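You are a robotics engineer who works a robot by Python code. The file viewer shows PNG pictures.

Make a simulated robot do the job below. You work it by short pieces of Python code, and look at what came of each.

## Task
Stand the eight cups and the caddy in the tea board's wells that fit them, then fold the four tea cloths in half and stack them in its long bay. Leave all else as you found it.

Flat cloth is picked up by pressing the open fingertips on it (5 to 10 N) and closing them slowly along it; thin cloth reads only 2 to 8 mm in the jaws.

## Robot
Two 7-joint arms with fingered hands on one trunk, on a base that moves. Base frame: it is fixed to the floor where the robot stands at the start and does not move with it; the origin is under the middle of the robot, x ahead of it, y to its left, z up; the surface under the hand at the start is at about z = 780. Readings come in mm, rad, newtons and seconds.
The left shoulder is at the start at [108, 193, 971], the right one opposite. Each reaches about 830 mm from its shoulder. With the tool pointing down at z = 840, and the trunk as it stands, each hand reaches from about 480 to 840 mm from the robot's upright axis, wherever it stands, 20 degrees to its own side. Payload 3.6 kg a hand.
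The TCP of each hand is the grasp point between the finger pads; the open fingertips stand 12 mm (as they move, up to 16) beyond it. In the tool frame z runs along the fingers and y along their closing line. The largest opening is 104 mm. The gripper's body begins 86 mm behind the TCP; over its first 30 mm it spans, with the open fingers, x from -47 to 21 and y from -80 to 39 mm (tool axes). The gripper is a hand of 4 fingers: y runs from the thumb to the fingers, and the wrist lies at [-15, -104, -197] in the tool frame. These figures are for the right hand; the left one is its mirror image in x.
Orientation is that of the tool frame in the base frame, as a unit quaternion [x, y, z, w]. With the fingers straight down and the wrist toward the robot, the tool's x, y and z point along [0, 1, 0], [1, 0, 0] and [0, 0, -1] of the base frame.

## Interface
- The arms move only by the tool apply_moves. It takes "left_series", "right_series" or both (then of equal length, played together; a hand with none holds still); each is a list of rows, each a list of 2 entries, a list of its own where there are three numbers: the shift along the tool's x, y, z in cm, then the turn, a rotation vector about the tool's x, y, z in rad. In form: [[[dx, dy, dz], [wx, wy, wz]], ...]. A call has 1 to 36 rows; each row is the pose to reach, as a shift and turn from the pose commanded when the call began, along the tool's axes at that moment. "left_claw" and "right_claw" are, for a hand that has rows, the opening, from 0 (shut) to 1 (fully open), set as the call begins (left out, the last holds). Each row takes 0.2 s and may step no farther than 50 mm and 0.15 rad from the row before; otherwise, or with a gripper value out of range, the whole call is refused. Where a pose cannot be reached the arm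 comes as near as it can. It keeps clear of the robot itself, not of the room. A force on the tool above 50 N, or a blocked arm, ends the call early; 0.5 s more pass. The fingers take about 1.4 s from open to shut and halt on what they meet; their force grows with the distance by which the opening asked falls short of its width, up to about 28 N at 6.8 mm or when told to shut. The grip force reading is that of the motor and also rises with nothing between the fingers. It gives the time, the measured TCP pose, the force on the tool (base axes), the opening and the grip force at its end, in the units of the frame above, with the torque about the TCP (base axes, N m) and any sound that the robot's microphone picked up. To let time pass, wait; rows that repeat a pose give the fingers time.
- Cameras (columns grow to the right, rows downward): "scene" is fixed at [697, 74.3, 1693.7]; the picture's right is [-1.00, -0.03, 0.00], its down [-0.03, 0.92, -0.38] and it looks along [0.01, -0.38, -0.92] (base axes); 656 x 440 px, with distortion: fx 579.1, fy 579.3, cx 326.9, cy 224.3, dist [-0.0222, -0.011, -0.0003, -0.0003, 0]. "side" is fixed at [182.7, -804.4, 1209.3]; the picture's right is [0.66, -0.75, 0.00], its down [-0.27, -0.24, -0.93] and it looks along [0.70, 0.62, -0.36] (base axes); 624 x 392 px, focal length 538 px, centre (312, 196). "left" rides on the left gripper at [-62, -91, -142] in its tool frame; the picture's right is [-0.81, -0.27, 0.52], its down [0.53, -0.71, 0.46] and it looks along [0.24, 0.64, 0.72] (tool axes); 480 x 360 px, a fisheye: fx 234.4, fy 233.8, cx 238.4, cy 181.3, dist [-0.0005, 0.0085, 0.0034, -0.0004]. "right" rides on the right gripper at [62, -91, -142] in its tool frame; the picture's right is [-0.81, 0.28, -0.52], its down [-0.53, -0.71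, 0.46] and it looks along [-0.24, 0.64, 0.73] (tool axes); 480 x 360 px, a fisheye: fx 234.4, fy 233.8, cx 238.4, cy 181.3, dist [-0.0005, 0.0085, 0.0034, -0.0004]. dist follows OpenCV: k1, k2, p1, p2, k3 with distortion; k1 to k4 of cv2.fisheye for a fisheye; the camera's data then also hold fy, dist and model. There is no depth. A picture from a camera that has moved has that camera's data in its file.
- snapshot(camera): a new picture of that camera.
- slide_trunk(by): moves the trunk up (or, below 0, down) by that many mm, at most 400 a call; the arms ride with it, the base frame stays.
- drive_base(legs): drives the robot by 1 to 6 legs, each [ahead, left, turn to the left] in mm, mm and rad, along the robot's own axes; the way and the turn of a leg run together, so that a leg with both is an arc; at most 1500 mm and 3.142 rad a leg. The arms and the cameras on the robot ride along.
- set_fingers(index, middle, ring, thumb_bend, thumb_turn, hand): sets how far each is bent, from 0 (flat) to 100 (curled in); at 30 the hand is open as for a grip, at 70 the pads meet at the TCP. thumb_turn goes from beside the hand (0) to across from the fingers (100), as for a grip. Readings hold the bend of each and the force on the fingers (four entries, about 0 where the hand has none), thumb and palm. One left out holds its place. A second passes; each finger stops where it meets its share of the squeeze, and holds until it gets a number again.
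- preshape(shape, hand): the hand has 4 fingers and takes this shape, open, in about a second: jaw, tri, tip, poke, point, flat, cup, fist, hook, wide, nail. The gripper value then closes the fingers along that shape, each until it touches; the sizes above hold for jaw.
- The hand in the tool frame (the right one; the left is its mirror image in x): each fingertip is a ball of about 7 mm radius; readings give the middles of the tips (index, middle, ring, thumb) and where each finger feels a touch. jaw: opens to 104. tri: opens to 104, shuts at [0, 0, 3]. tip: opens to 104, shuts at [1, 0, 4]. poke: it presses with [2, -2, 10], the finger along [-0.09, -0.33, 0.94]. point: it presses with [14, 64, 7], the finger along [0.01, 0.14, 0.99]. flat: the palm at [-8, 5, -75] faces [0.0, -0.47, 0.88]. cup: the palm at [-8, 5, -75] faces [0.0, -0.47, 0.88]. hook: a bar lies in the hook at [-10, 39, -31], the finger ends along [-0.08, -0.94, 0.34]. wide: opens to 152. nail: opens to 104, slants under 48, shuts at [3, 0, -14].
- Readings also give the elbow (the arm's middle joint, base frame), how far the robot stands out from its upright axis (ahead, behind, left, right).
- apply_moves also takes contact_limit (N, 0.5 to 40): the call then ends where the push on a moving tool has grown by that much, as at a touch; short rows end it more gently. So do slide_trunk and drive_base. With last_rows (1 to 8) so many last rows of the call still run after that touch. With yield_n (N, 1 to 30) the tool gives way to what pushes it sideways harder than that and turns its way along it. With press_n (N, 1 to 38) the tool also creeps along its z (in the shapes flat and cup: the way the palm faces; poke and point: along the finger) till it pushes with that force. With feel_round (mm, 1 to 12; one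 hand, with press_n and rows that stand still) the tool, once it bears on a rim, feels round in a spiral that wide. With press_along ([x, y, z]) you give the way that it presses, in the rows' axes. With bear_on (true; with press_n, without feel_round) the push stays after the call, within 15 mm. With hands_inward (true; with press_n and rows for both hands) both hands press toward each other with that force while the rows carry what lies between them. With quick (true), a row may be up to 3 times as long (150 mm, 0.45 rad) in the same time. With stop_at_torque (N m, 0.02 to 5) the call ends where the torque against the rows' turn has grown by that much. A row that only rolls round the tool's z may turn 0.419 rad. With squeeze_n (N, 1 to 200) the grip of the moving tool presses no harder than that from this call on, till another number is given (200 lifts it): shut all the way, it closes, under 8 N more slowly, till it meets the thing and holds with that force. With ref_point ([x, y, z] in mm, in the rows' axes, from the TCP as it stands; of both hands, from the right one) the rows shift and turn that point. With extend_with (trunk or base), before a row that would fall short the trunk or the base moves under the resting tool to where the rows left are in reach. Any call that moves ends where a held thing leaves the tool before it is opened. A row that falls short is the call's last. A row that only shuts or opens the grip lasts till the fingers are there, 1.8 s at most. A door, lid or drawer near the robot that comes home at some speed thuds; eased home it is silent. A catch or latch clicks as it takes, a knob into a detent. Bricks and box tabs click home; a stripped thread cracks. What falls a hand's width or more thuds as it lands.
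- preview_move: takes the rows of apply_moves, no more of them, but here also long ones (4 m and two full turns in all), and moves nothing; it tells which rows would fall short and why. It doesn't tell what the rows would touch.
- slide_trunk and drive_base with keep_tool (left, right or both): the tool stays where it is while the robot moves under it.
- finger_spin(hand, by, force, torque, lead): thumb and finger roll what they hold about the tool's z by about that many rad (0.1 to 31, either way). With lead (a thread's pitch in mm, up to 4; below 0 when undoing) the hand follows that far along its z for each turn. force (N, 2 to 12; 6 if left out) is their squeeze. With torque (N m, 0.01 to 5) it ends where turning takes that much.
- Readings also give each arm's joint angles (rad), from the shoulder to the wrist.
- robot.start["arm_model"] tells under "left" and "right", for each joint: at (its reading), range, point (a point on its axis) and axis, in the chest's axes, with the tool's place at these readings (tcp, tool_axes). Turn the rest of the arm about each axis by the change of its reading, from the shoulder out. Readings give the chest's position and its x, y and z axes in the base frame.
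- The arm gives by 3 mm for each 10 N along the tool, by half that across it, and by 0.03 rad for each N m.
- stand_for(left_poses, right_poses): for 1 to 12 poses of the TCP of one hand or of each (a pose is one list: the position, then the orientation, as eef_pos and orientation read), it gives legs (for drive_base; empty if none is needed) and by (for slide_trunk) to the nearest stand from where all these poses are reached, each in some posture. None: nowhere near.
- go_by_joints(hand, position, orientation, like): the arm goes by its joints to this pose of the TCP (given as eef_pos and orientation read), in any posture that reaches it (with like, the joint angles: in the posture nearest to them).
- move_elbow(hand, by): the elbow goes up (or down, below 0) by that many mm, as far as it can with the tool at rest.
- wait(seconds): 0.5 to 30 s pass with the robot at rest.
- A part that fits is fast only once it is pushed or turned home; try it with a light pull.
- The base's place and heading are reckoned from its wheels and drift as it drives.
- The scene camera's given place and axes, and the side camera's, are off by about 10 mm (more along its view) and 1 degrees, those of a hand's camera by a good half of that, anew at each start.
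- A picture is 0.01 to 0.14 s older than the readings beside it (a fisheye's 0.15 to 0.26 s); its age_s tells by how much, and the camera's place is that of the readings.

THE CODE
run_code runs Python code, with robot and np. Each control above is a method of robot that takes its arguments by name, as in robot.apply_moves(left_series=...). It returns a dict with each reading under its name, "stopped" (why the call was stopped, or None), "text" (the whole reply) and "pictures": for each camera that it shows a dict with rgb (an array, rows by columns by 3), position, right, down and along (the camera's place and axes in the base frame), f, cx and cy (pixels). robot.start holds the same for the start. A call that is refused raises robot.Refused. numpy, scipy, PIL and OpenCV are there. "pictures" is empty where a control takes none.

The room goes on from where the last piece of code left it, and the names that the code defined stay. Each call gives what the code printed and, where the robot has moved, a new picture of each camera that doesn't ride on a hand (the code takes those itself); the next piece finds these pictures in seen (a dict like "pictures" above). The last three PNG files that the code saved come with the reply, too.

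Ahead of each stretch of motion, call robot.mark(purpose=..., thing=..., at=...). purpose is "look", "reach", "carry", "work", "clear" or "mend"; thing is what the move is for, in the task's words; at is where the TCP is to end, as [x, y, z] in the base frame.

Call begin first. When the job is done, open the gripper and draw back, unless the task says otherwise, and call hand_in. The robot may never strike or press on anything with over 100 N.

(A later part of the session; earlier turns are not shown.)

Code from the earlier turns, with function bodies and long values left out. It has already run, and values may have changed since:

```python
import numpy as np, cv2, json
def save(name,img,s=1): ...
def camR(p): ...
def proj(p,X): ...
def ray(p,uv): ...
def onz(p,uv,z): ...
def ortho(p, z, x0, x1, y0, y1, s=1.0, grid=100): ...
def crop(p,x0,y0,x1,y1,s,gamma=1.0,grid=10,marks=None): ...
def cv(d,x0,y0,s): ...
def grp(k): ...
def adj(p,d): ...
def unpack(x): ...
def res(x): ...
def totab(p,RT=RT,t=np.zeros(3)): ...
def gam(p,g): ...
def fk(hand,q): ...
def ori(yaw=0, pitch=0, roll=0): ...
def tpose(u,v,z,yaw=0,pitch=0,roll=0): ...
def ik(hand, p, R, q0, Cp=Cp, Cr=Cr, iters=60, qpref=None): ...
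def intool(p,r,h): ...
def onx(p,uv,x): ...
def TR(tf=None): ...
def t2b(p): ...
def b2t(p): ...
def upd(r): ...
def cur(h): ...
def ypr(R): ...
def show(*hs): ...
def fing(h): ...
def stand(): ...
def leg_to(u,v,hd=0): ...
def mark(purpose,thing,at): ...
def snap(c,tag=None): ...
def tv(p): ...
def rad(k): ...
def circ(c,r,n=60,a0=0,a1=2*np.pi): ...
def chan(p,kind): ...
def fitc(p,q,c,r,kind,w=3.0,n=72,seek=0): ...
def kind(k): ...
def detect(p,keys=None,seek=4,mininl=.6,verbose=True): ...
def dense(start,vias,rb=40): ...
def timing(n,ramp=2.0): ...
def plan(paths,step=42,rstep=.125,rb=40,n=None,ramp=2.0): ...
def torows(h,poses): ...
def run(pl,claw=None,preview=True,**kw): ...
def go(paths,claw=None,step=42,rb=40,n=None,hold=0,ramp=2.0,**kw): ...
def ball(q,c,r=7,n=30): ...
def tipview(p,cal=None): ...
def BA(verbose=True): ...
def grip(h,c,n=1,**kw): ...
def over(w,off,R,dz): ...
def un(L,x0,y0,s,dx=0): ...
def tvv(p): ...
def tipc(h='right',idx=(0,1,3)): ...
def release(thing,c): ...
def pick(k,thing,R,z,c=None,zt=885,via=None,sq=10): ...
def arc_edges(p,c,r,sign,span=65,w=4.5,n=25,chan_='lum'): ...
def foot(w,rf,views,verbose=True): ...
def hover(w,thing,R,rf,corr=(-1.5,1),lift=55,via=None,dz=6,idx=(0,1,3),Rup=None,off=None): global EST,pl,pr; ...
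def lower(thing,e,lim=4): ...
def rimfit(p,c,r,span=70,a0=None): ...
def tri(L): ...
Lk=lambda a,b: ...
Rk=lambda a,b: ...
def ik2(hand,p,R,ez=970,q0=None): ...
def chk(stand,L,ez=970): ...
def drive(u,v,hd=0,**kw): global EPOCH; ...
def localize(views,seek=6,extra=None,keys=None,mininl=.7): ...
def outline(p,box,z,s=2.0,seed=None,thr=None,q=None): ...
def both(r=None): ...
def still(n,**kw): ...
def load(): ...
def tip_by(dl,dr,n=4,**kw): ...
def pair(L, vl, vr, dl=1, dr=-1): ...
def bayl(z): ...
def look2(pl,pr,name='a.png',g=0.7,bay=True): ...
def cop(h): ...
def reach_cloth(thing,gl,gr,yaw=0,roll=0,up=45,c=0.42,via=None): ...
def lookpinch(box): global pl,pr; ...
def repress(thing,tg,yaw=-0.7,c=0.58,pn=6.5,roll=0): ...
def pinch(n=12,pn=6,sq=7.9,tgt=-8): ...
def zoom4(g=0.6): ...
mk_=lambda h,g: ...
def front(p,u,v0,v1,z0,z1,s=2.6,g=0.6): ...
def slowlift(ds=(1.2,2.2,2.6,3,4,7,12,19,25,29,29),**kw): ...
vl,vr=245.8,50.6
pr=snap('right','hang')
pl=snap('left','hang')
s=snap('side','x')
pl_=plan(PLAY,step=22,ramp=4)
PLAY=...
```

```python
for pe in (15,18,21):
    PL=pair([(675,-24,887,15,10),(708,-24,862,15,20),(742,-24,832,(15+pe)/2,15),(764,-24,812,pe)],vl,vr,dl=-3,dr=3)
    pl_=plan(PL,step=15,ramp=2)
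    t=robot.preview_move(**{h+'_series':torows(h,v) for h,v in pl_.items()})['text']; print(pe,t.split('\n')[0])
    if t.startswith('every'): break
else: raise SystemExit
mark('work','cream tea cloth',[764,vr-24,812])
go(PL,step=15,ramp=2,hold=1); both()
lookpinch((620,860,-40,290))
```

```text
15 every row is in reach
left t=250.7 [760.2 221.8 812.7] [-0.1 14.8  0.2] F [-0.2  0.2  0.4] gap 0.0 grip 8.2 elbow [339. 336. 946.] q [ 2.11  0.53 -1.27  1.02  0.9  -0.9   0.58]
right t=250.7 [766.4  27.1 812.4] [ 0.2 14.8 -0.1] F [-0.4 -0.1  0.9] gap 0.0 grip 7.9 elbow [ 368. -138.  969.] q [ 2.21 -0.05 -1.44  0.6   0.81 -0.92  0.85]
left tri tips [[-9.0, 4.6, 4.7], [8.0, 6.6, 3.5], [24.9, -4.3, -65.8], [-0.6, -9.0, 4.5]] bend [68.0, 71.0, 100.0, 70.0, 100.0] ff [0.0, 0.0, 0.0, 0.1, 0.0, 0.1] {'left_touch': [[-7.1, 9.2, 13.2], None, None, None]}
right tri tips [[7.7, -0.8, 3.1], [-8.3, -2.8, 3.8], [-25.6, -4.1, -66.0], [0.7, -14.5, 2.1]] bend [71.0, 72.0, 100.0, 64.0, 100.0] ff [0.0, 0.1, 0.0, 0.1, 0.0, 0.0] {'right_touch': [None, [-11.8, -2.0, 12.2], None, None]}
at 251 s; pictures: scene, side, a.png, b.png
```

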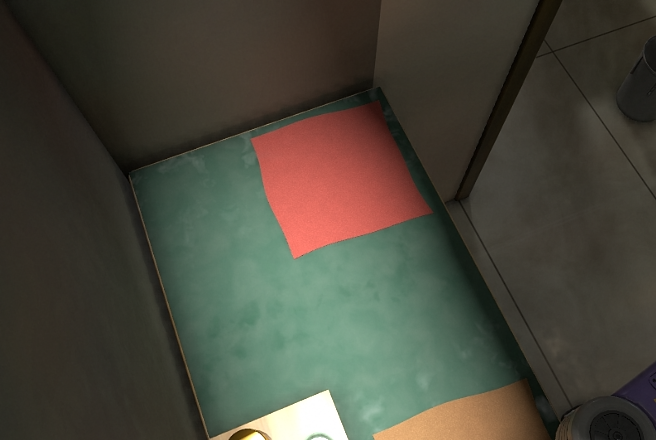

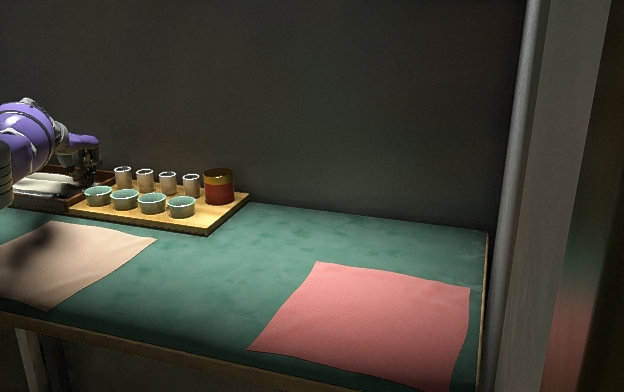

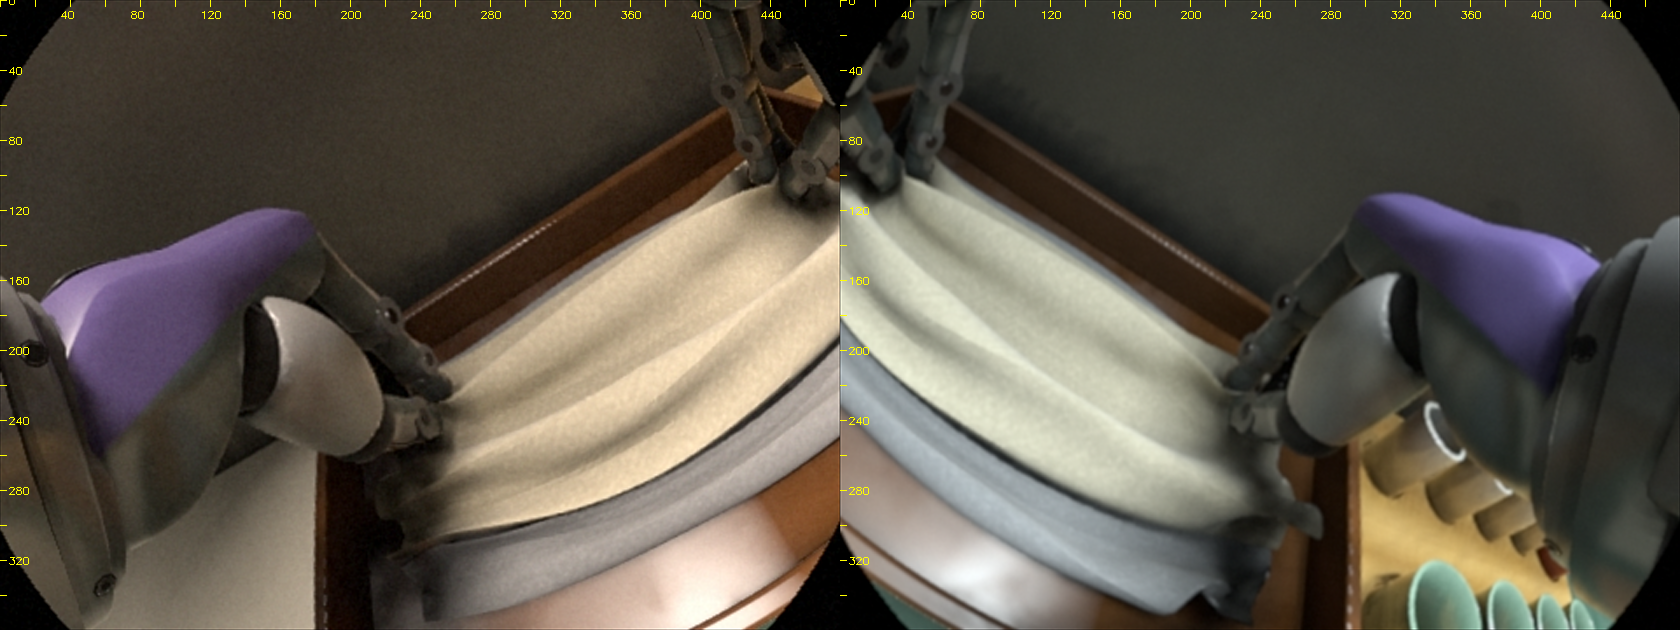

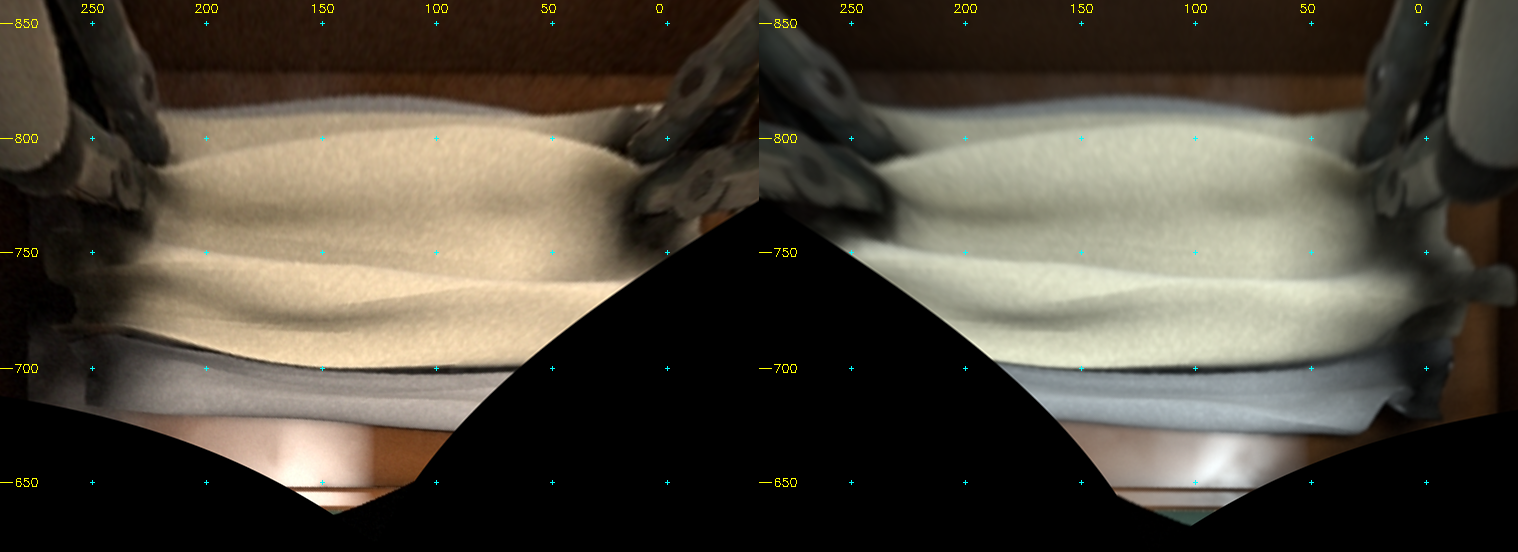

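```python
mark('mend','cream tea cloth',[716,vr-24,874])
go(pair([(742,-24,880,15,30),(706,-24,940,15,18),(668,-24,912,15,20),(636,-24,877,15,8),(690,-24,884,15,20),(716,-24,874,15)],vl,vr,dl=-3,dr=3),step=19,ramp=2,hold=1); both()
lookpinch((620,860,-40,290))
```

```text
left t=254.9 [713.  221.8 873.3] [-0.1 14.8  0.2] F [-0.6 -0.2 -1. ] gap 0.0 grip 7.8 elbow [317. 376. 969.] q [ 2.18  0.68 -1.25  1.33  0.91 -1.09  0.69]
right t=254.9 [719.3  26.9 873.1] [ 0.1 14.8  0.1] F [ 0.1 -0.4 -0.1] gap 0.0 grip 7.7 elbow [ 370. -197. 1000.] q [ 2.31  0.13 -1.46  1.04  0.82 -1.16  1.02]
left tri tips [[-9.0, 4.6, 4.7], [8.0, 6.6, 3.5], [24.9, -4.3, -65.8], [0.5, -6.9, 3.9]] bend [68.0, 71.0, 100.0, 70.0, 100.0] ff [0.1, 0.1, 0.1, 0.1, 0.1, 0.0] {'left_touch': [[-7.1, 9.2, 13.2], None, None, None]}
right tri tips [[7.7, -0.8, 3.1], [-8.3, -2.8, 3.8], [-25.6, -4.1, -66.0], [0.7, -14.5, 2.1]] bend [71.0, 72.0, 100.0, 64.0, 100.0] ff [0.0, 0.0, 0.1, 0.0, 0.1, 0.1] {'right_touch': [None, [-11.8, -2.0, 12.2], None, None]}
at 255 s; pictures: scene, side, a.png, b.png
```

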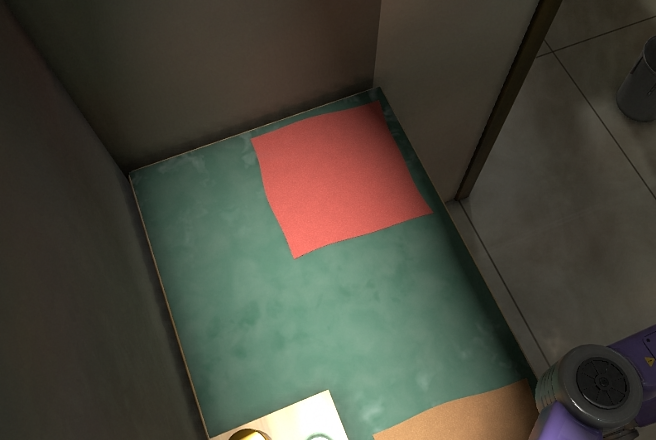

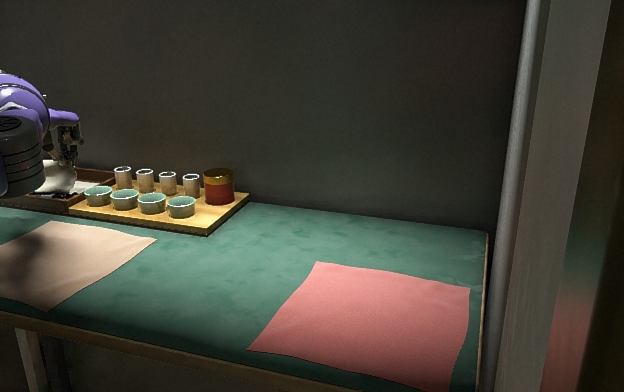

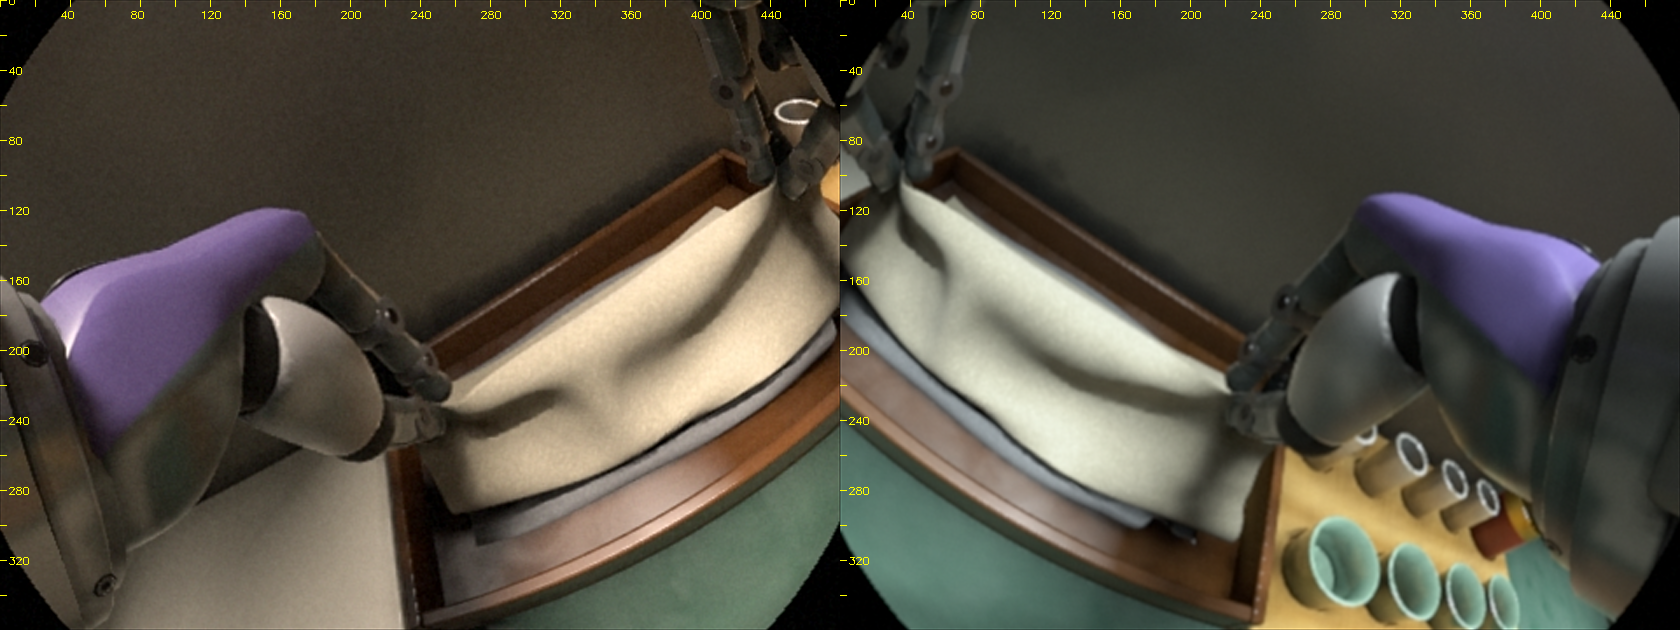

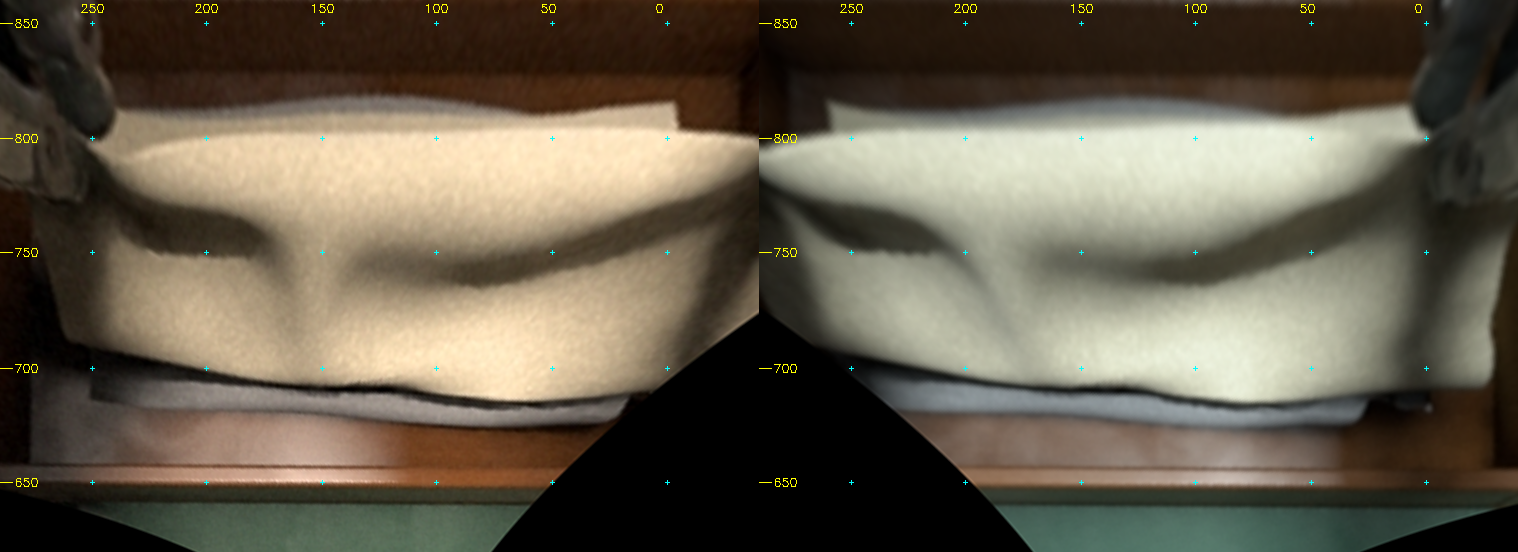

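```python
s=snap('side','x')
save('a.png',crop(pl,210,110,480,330,5.5,0.5,20))
save('b.png',crop(pr,0,100,280,330,5.5,0.6,20))
save('c.png',crop(s,20,130,130,220,10,0.6,10))
```

```text
at 255 s; pictures: a.png, b.png, c.png
```

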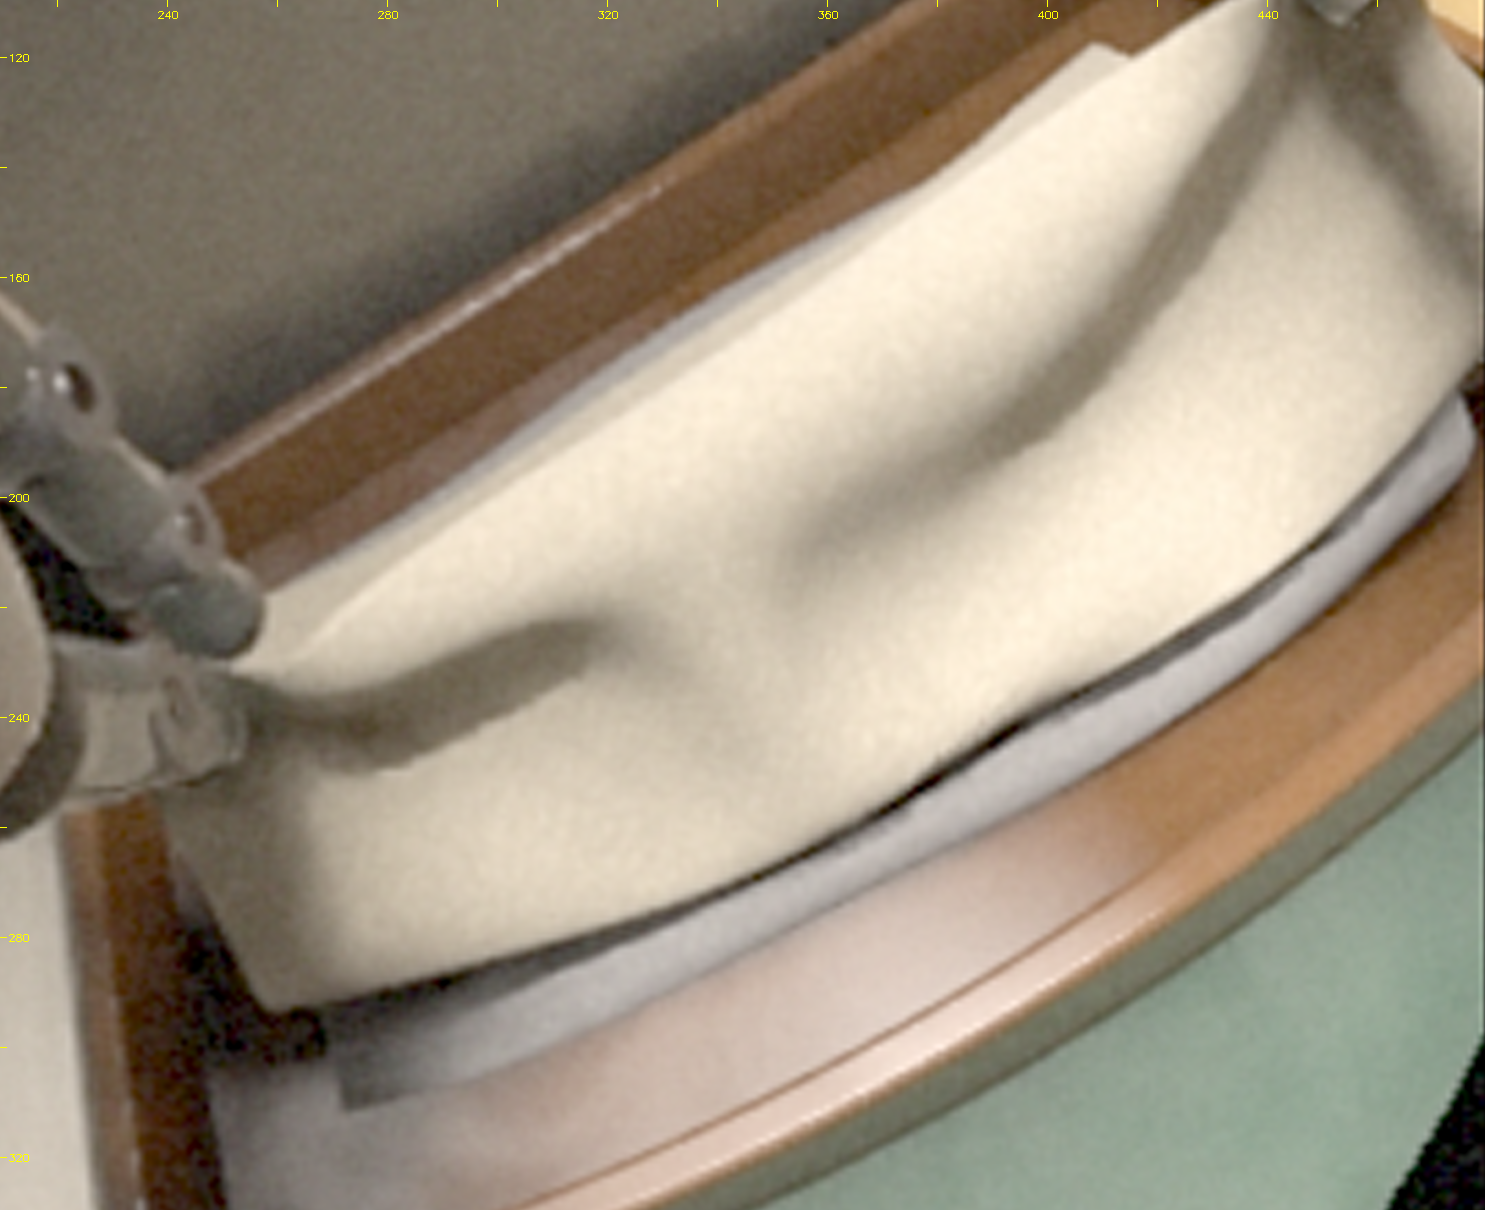

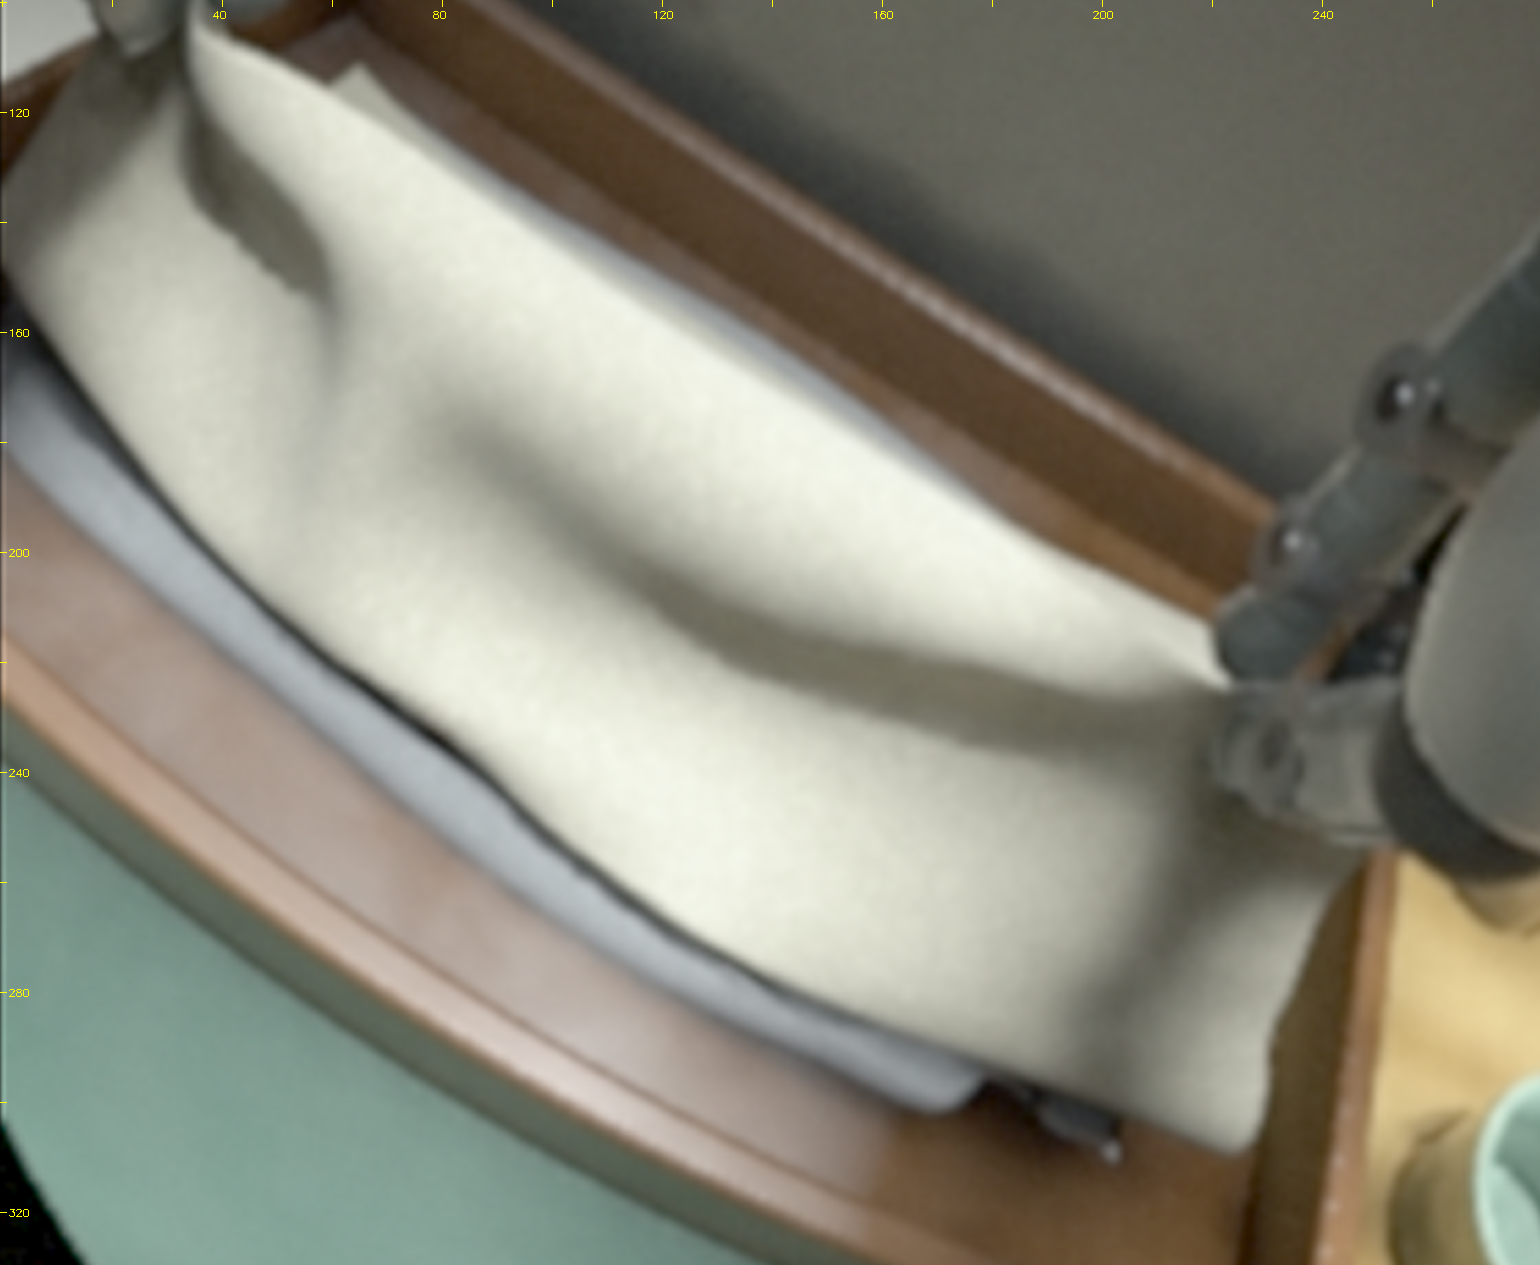

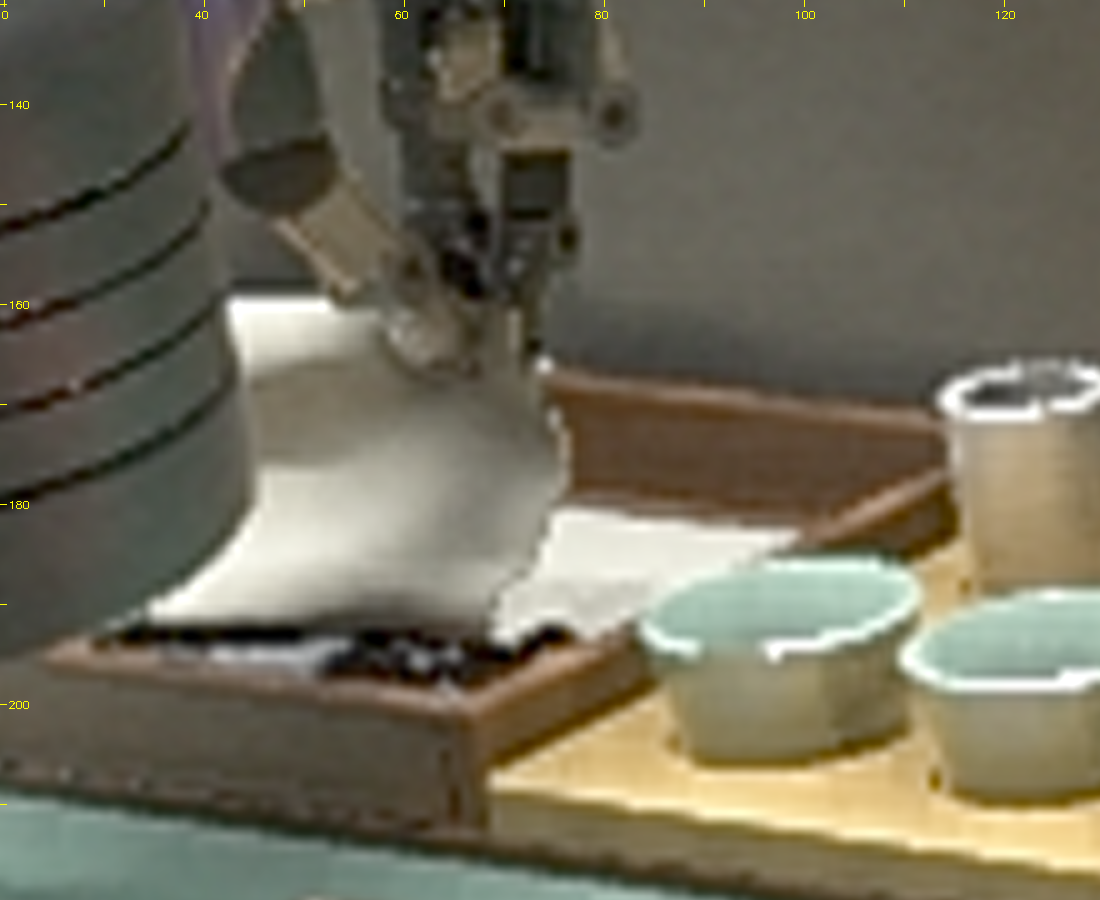

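```python
mark('work','cream tea cloth',[775,vr-24,813])
go(pair([(752,-24,840,18,15),(775,-24,813,20)],vl,vr,dl=-1,dr=2),step=14,ramp=2,hold=1); both()
lookpinch((620,860,-40,290))
```

```text
left t=256.9 [774.  222.4 813.4] [ 0.  20.  -0.3] F [-0.3 -0.1  0.1] gap 0.0 grip 8.1 elbow [337. 336. 938.] q [ 2.08  0.53 -1.26  1.02  0.79 -0.81  0.64]
right t=256.9 [776.9  26.  813.5] [ 0.2 20.   0.3] F [-0.2 -0.2  0.4] gap 0.0 grip 8.0 elbow [ 369. -147.  963.] q [ 2.2  -0.02 -1.49  0.65  0.7  -0.87  0.96]
left tri tips [[-9.0, 4.6, 4.7], [8.0, 6.6, 3.5], [24.9, -4.3, -65.8], [0.5, -6.9, 3.9]] bend [68.0, 71.0, 100.0, 70.0, 100.0] ff [0.0, 0.0, 0.1, 0.1, 0.0, 0.0] {'left_touch': [[-7.1, 9.2, 13.2], None, None, None]}
right tri tips [[7.7, -0.8, 3.1], [-8.3, -2.8, 3.8], [-25.6, -4.1, -66.0], [0.7, -14.5, 2.1]] bend [71.0, 72.0, 100.0, 64.0, 100.0] ff [0.0, 0.0, 0.0, 0.0, 0.0, 0.1] {'right_touch': [None, [-11.8, -2.0, 12.2], None, None]}
at 257 s; pictures: scene, side, a.png, b.png
```

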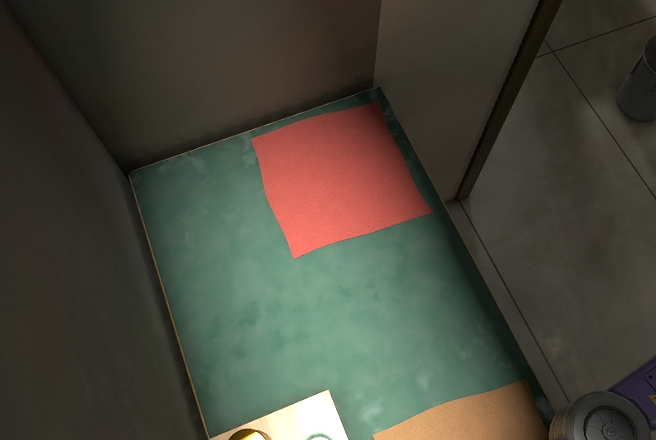

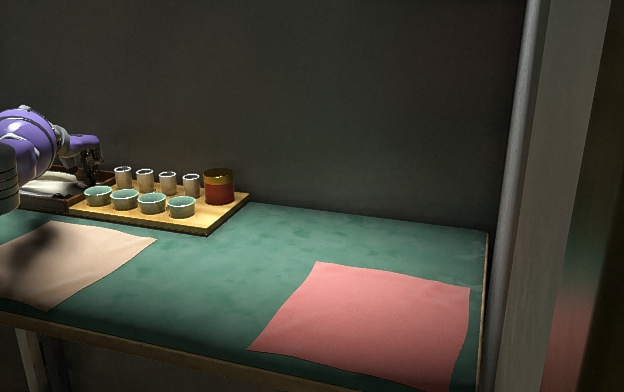

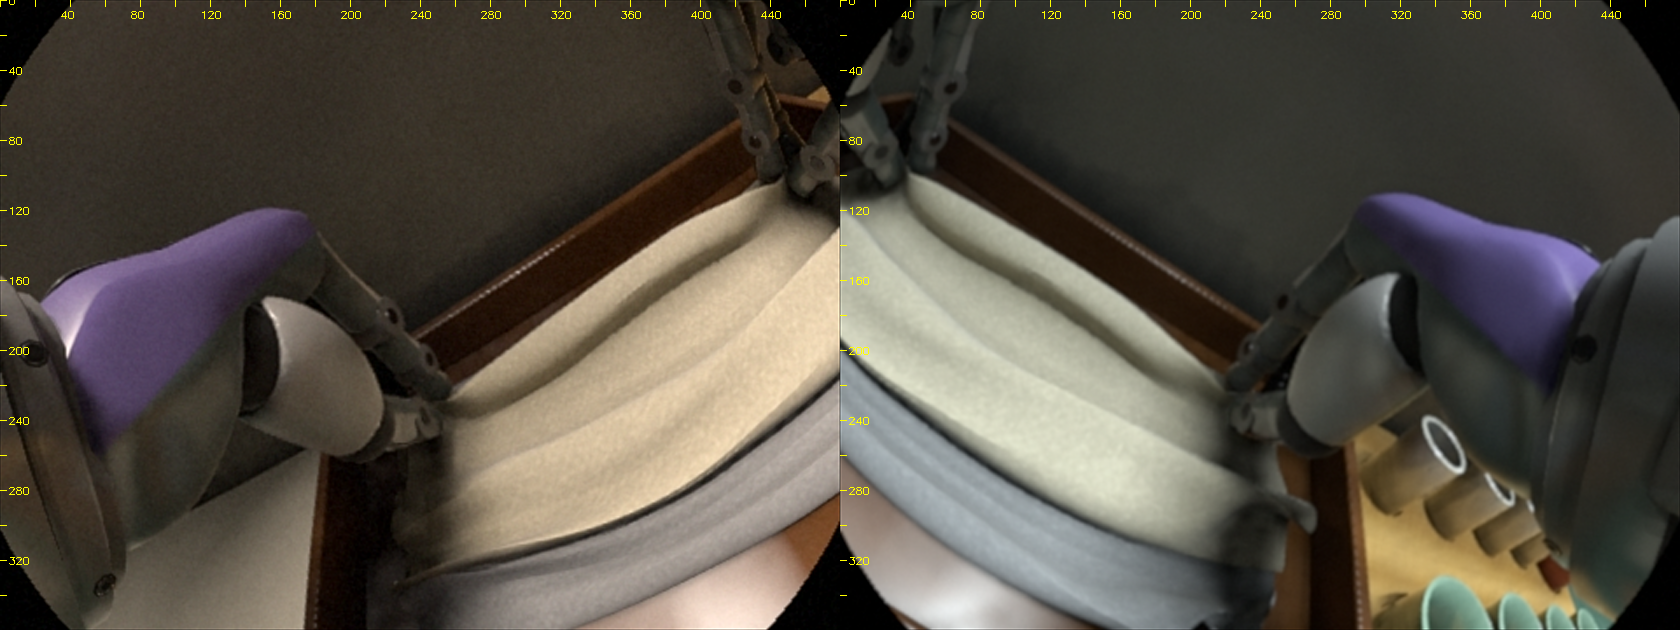

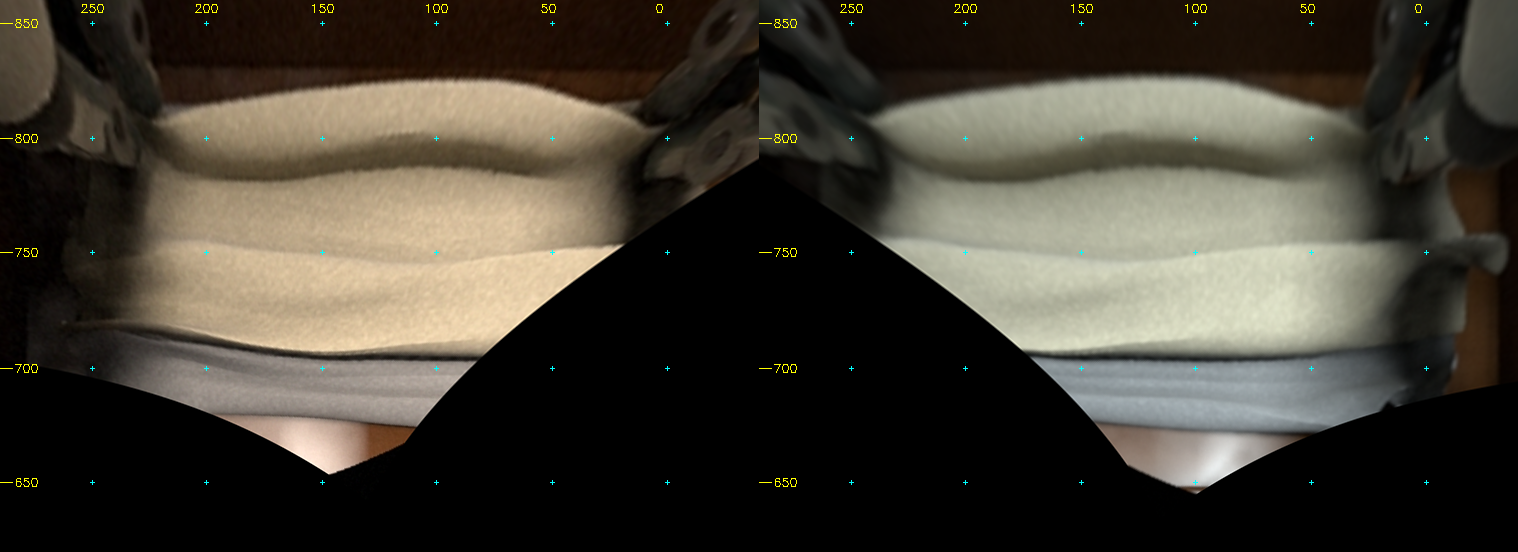

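```python
s=snap('side','x')
save('a.png',np.hstack([crop(pl,200,220,300,350,7.5,0.45,10),crop(pr,190,220,290,350,7.5,0.5,10)]))
save('c.png',crop(s,15,140,125,215,12,0.6,10))
```

```text
at 257 s; pictures: a.png, c.png
```

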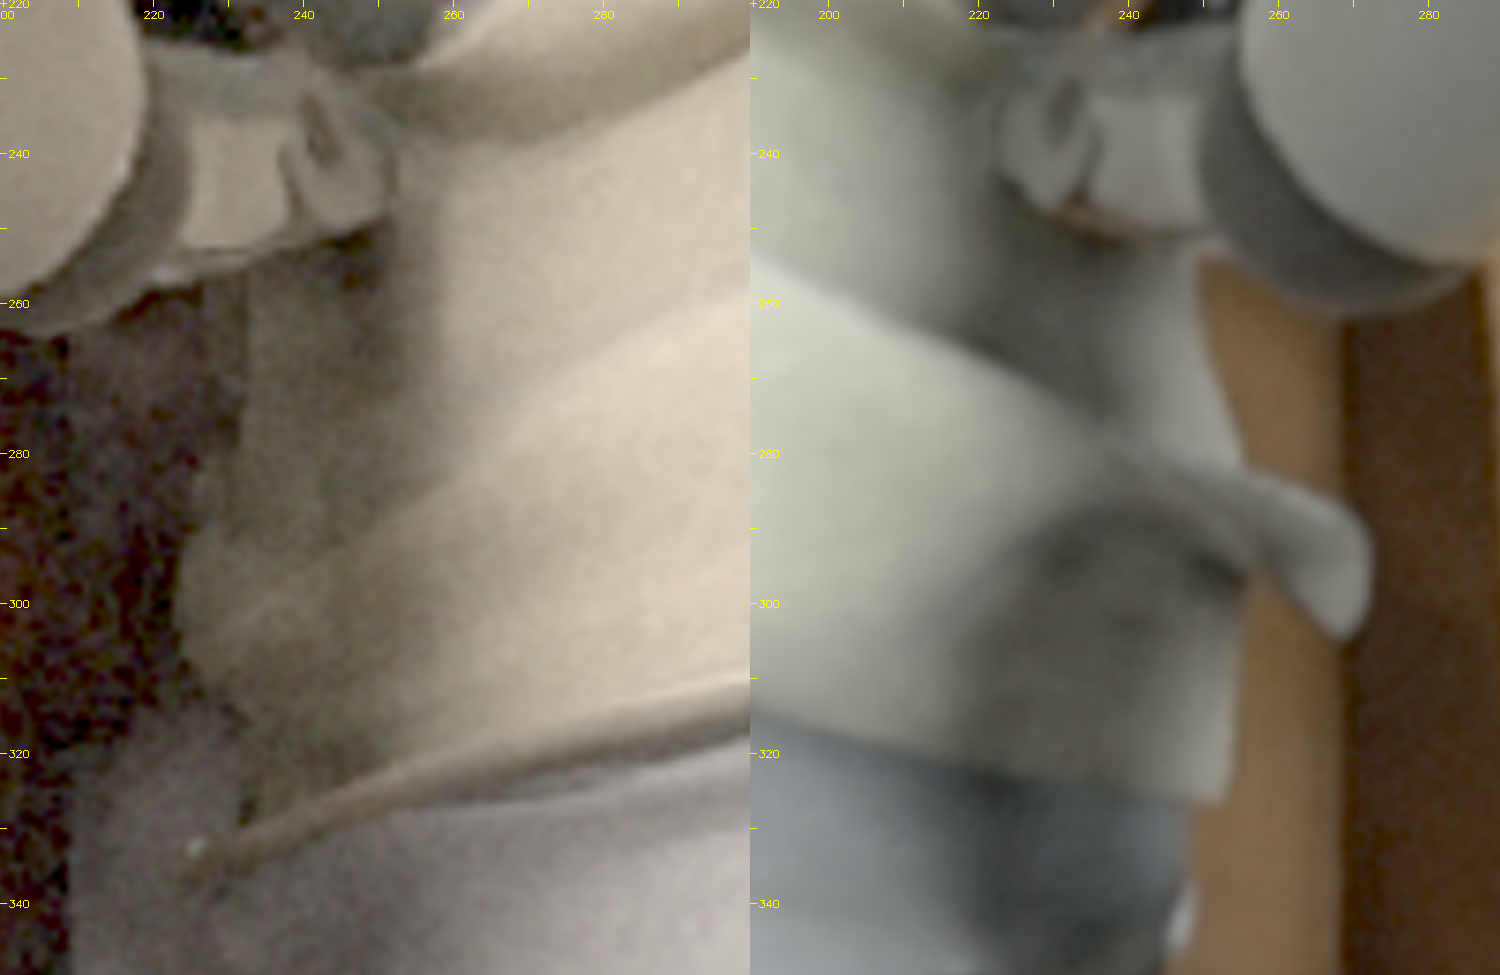

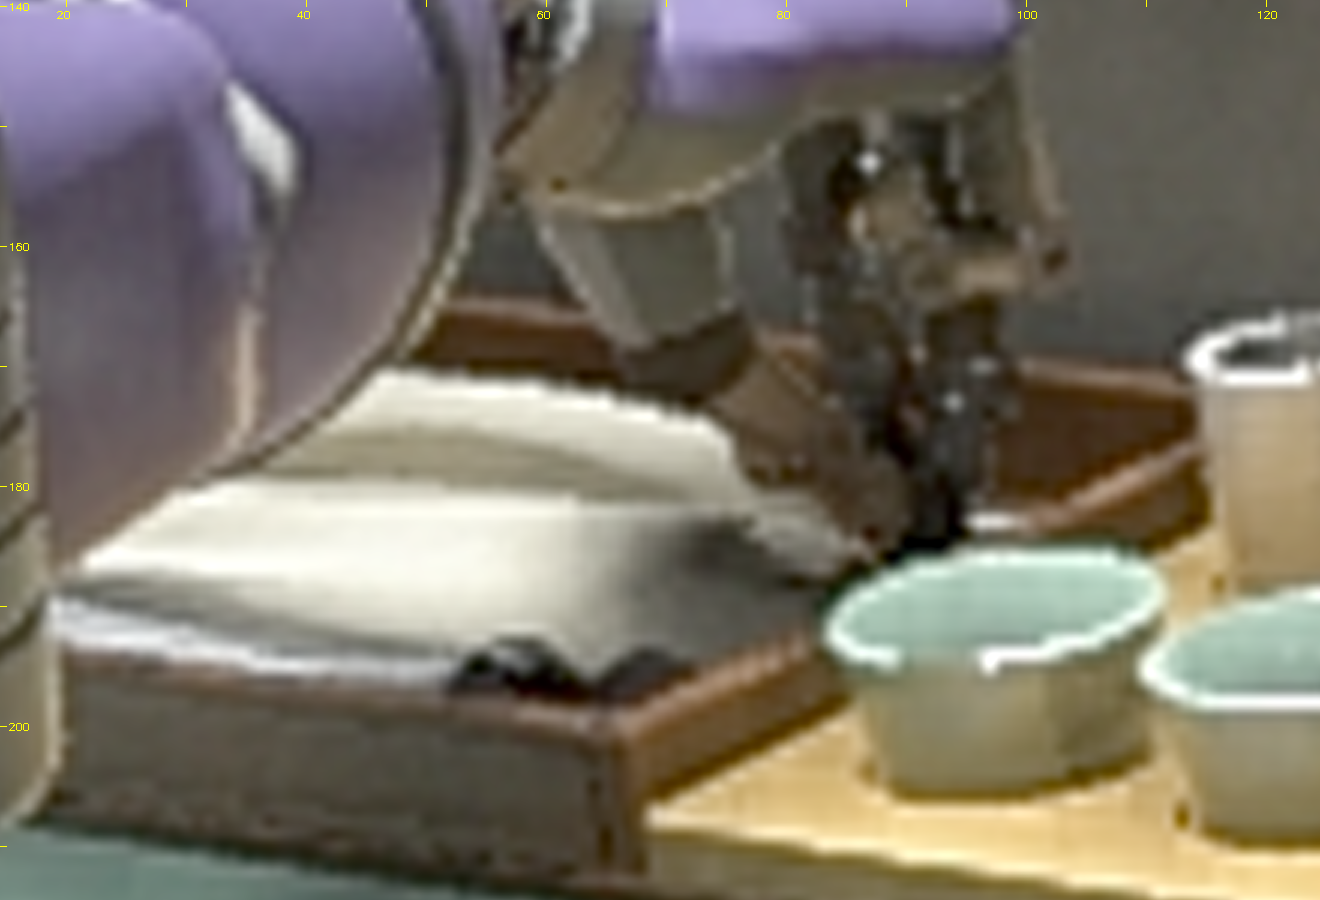

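```python
mark('mend','cream tea cloth',[752,vr-24,820])
go(pair([(748,-24,885,18,30),(708,-24,945,16,18),(664,-24,908,15,20),(612,-24,848,14,6),(700,-24,848,15,30),(752,-24,820,17)],vl,vr,dl=-2,dr=2),step=20,ramp=2,hold=1); both()
lookpinch((620,860,-40,290))
```

```text
left t=262.2 [750.5 221.7 819.5] [ 0.2 17.2  0.2] F [-0.3  0.1 -0.3] gap 0.0 grip 7.4 elbow [330. 353. 944.] q [ 2.09  0.59 -1.27  1.14  0.83 -0.9   0.68]
right t=262.2 [754.2  26.5 819.4] [ 0.  17.2 -0.4] F [-0.3 -0.3 -0.1] gap 0.0 grip 7.4 elbow [ 371. -171.  970.] q [ 2.22  0.05 -1.5   0.83  0.74 -0.97  1.02]
left tri tips [[-9.0, 4.6, 4.7], [8.0, 6.6, 3.5], [24.9, -4.3, -65.8], [0.5, -6.9, 3.9]] bend [68.0, 71.0, 100.0, 70.0, 100.0] ff [0.1, 0.0, 0.0, 0.0, 0.0, 0.0] {'left_touch': [[-7.1, 9.2, 13.2], None, None, None]}
right tri tips [[7.7, -0.8, 3.1], [-8.3, -2.8, 3.8], [-25.6, -4.1, -66.0], [0.7, -14.5, 2.1]] bend [71.0, 72.0, 100.0, 64.0, 100.0] ff [0.0, 0.0, 0.1, 0.0, 0.1, 0.0] {'right_touch': [None, [-11.8, -2.0, 12.2], None, None]}
at 262 s; pictures: scene, side, a.png, b.png
```

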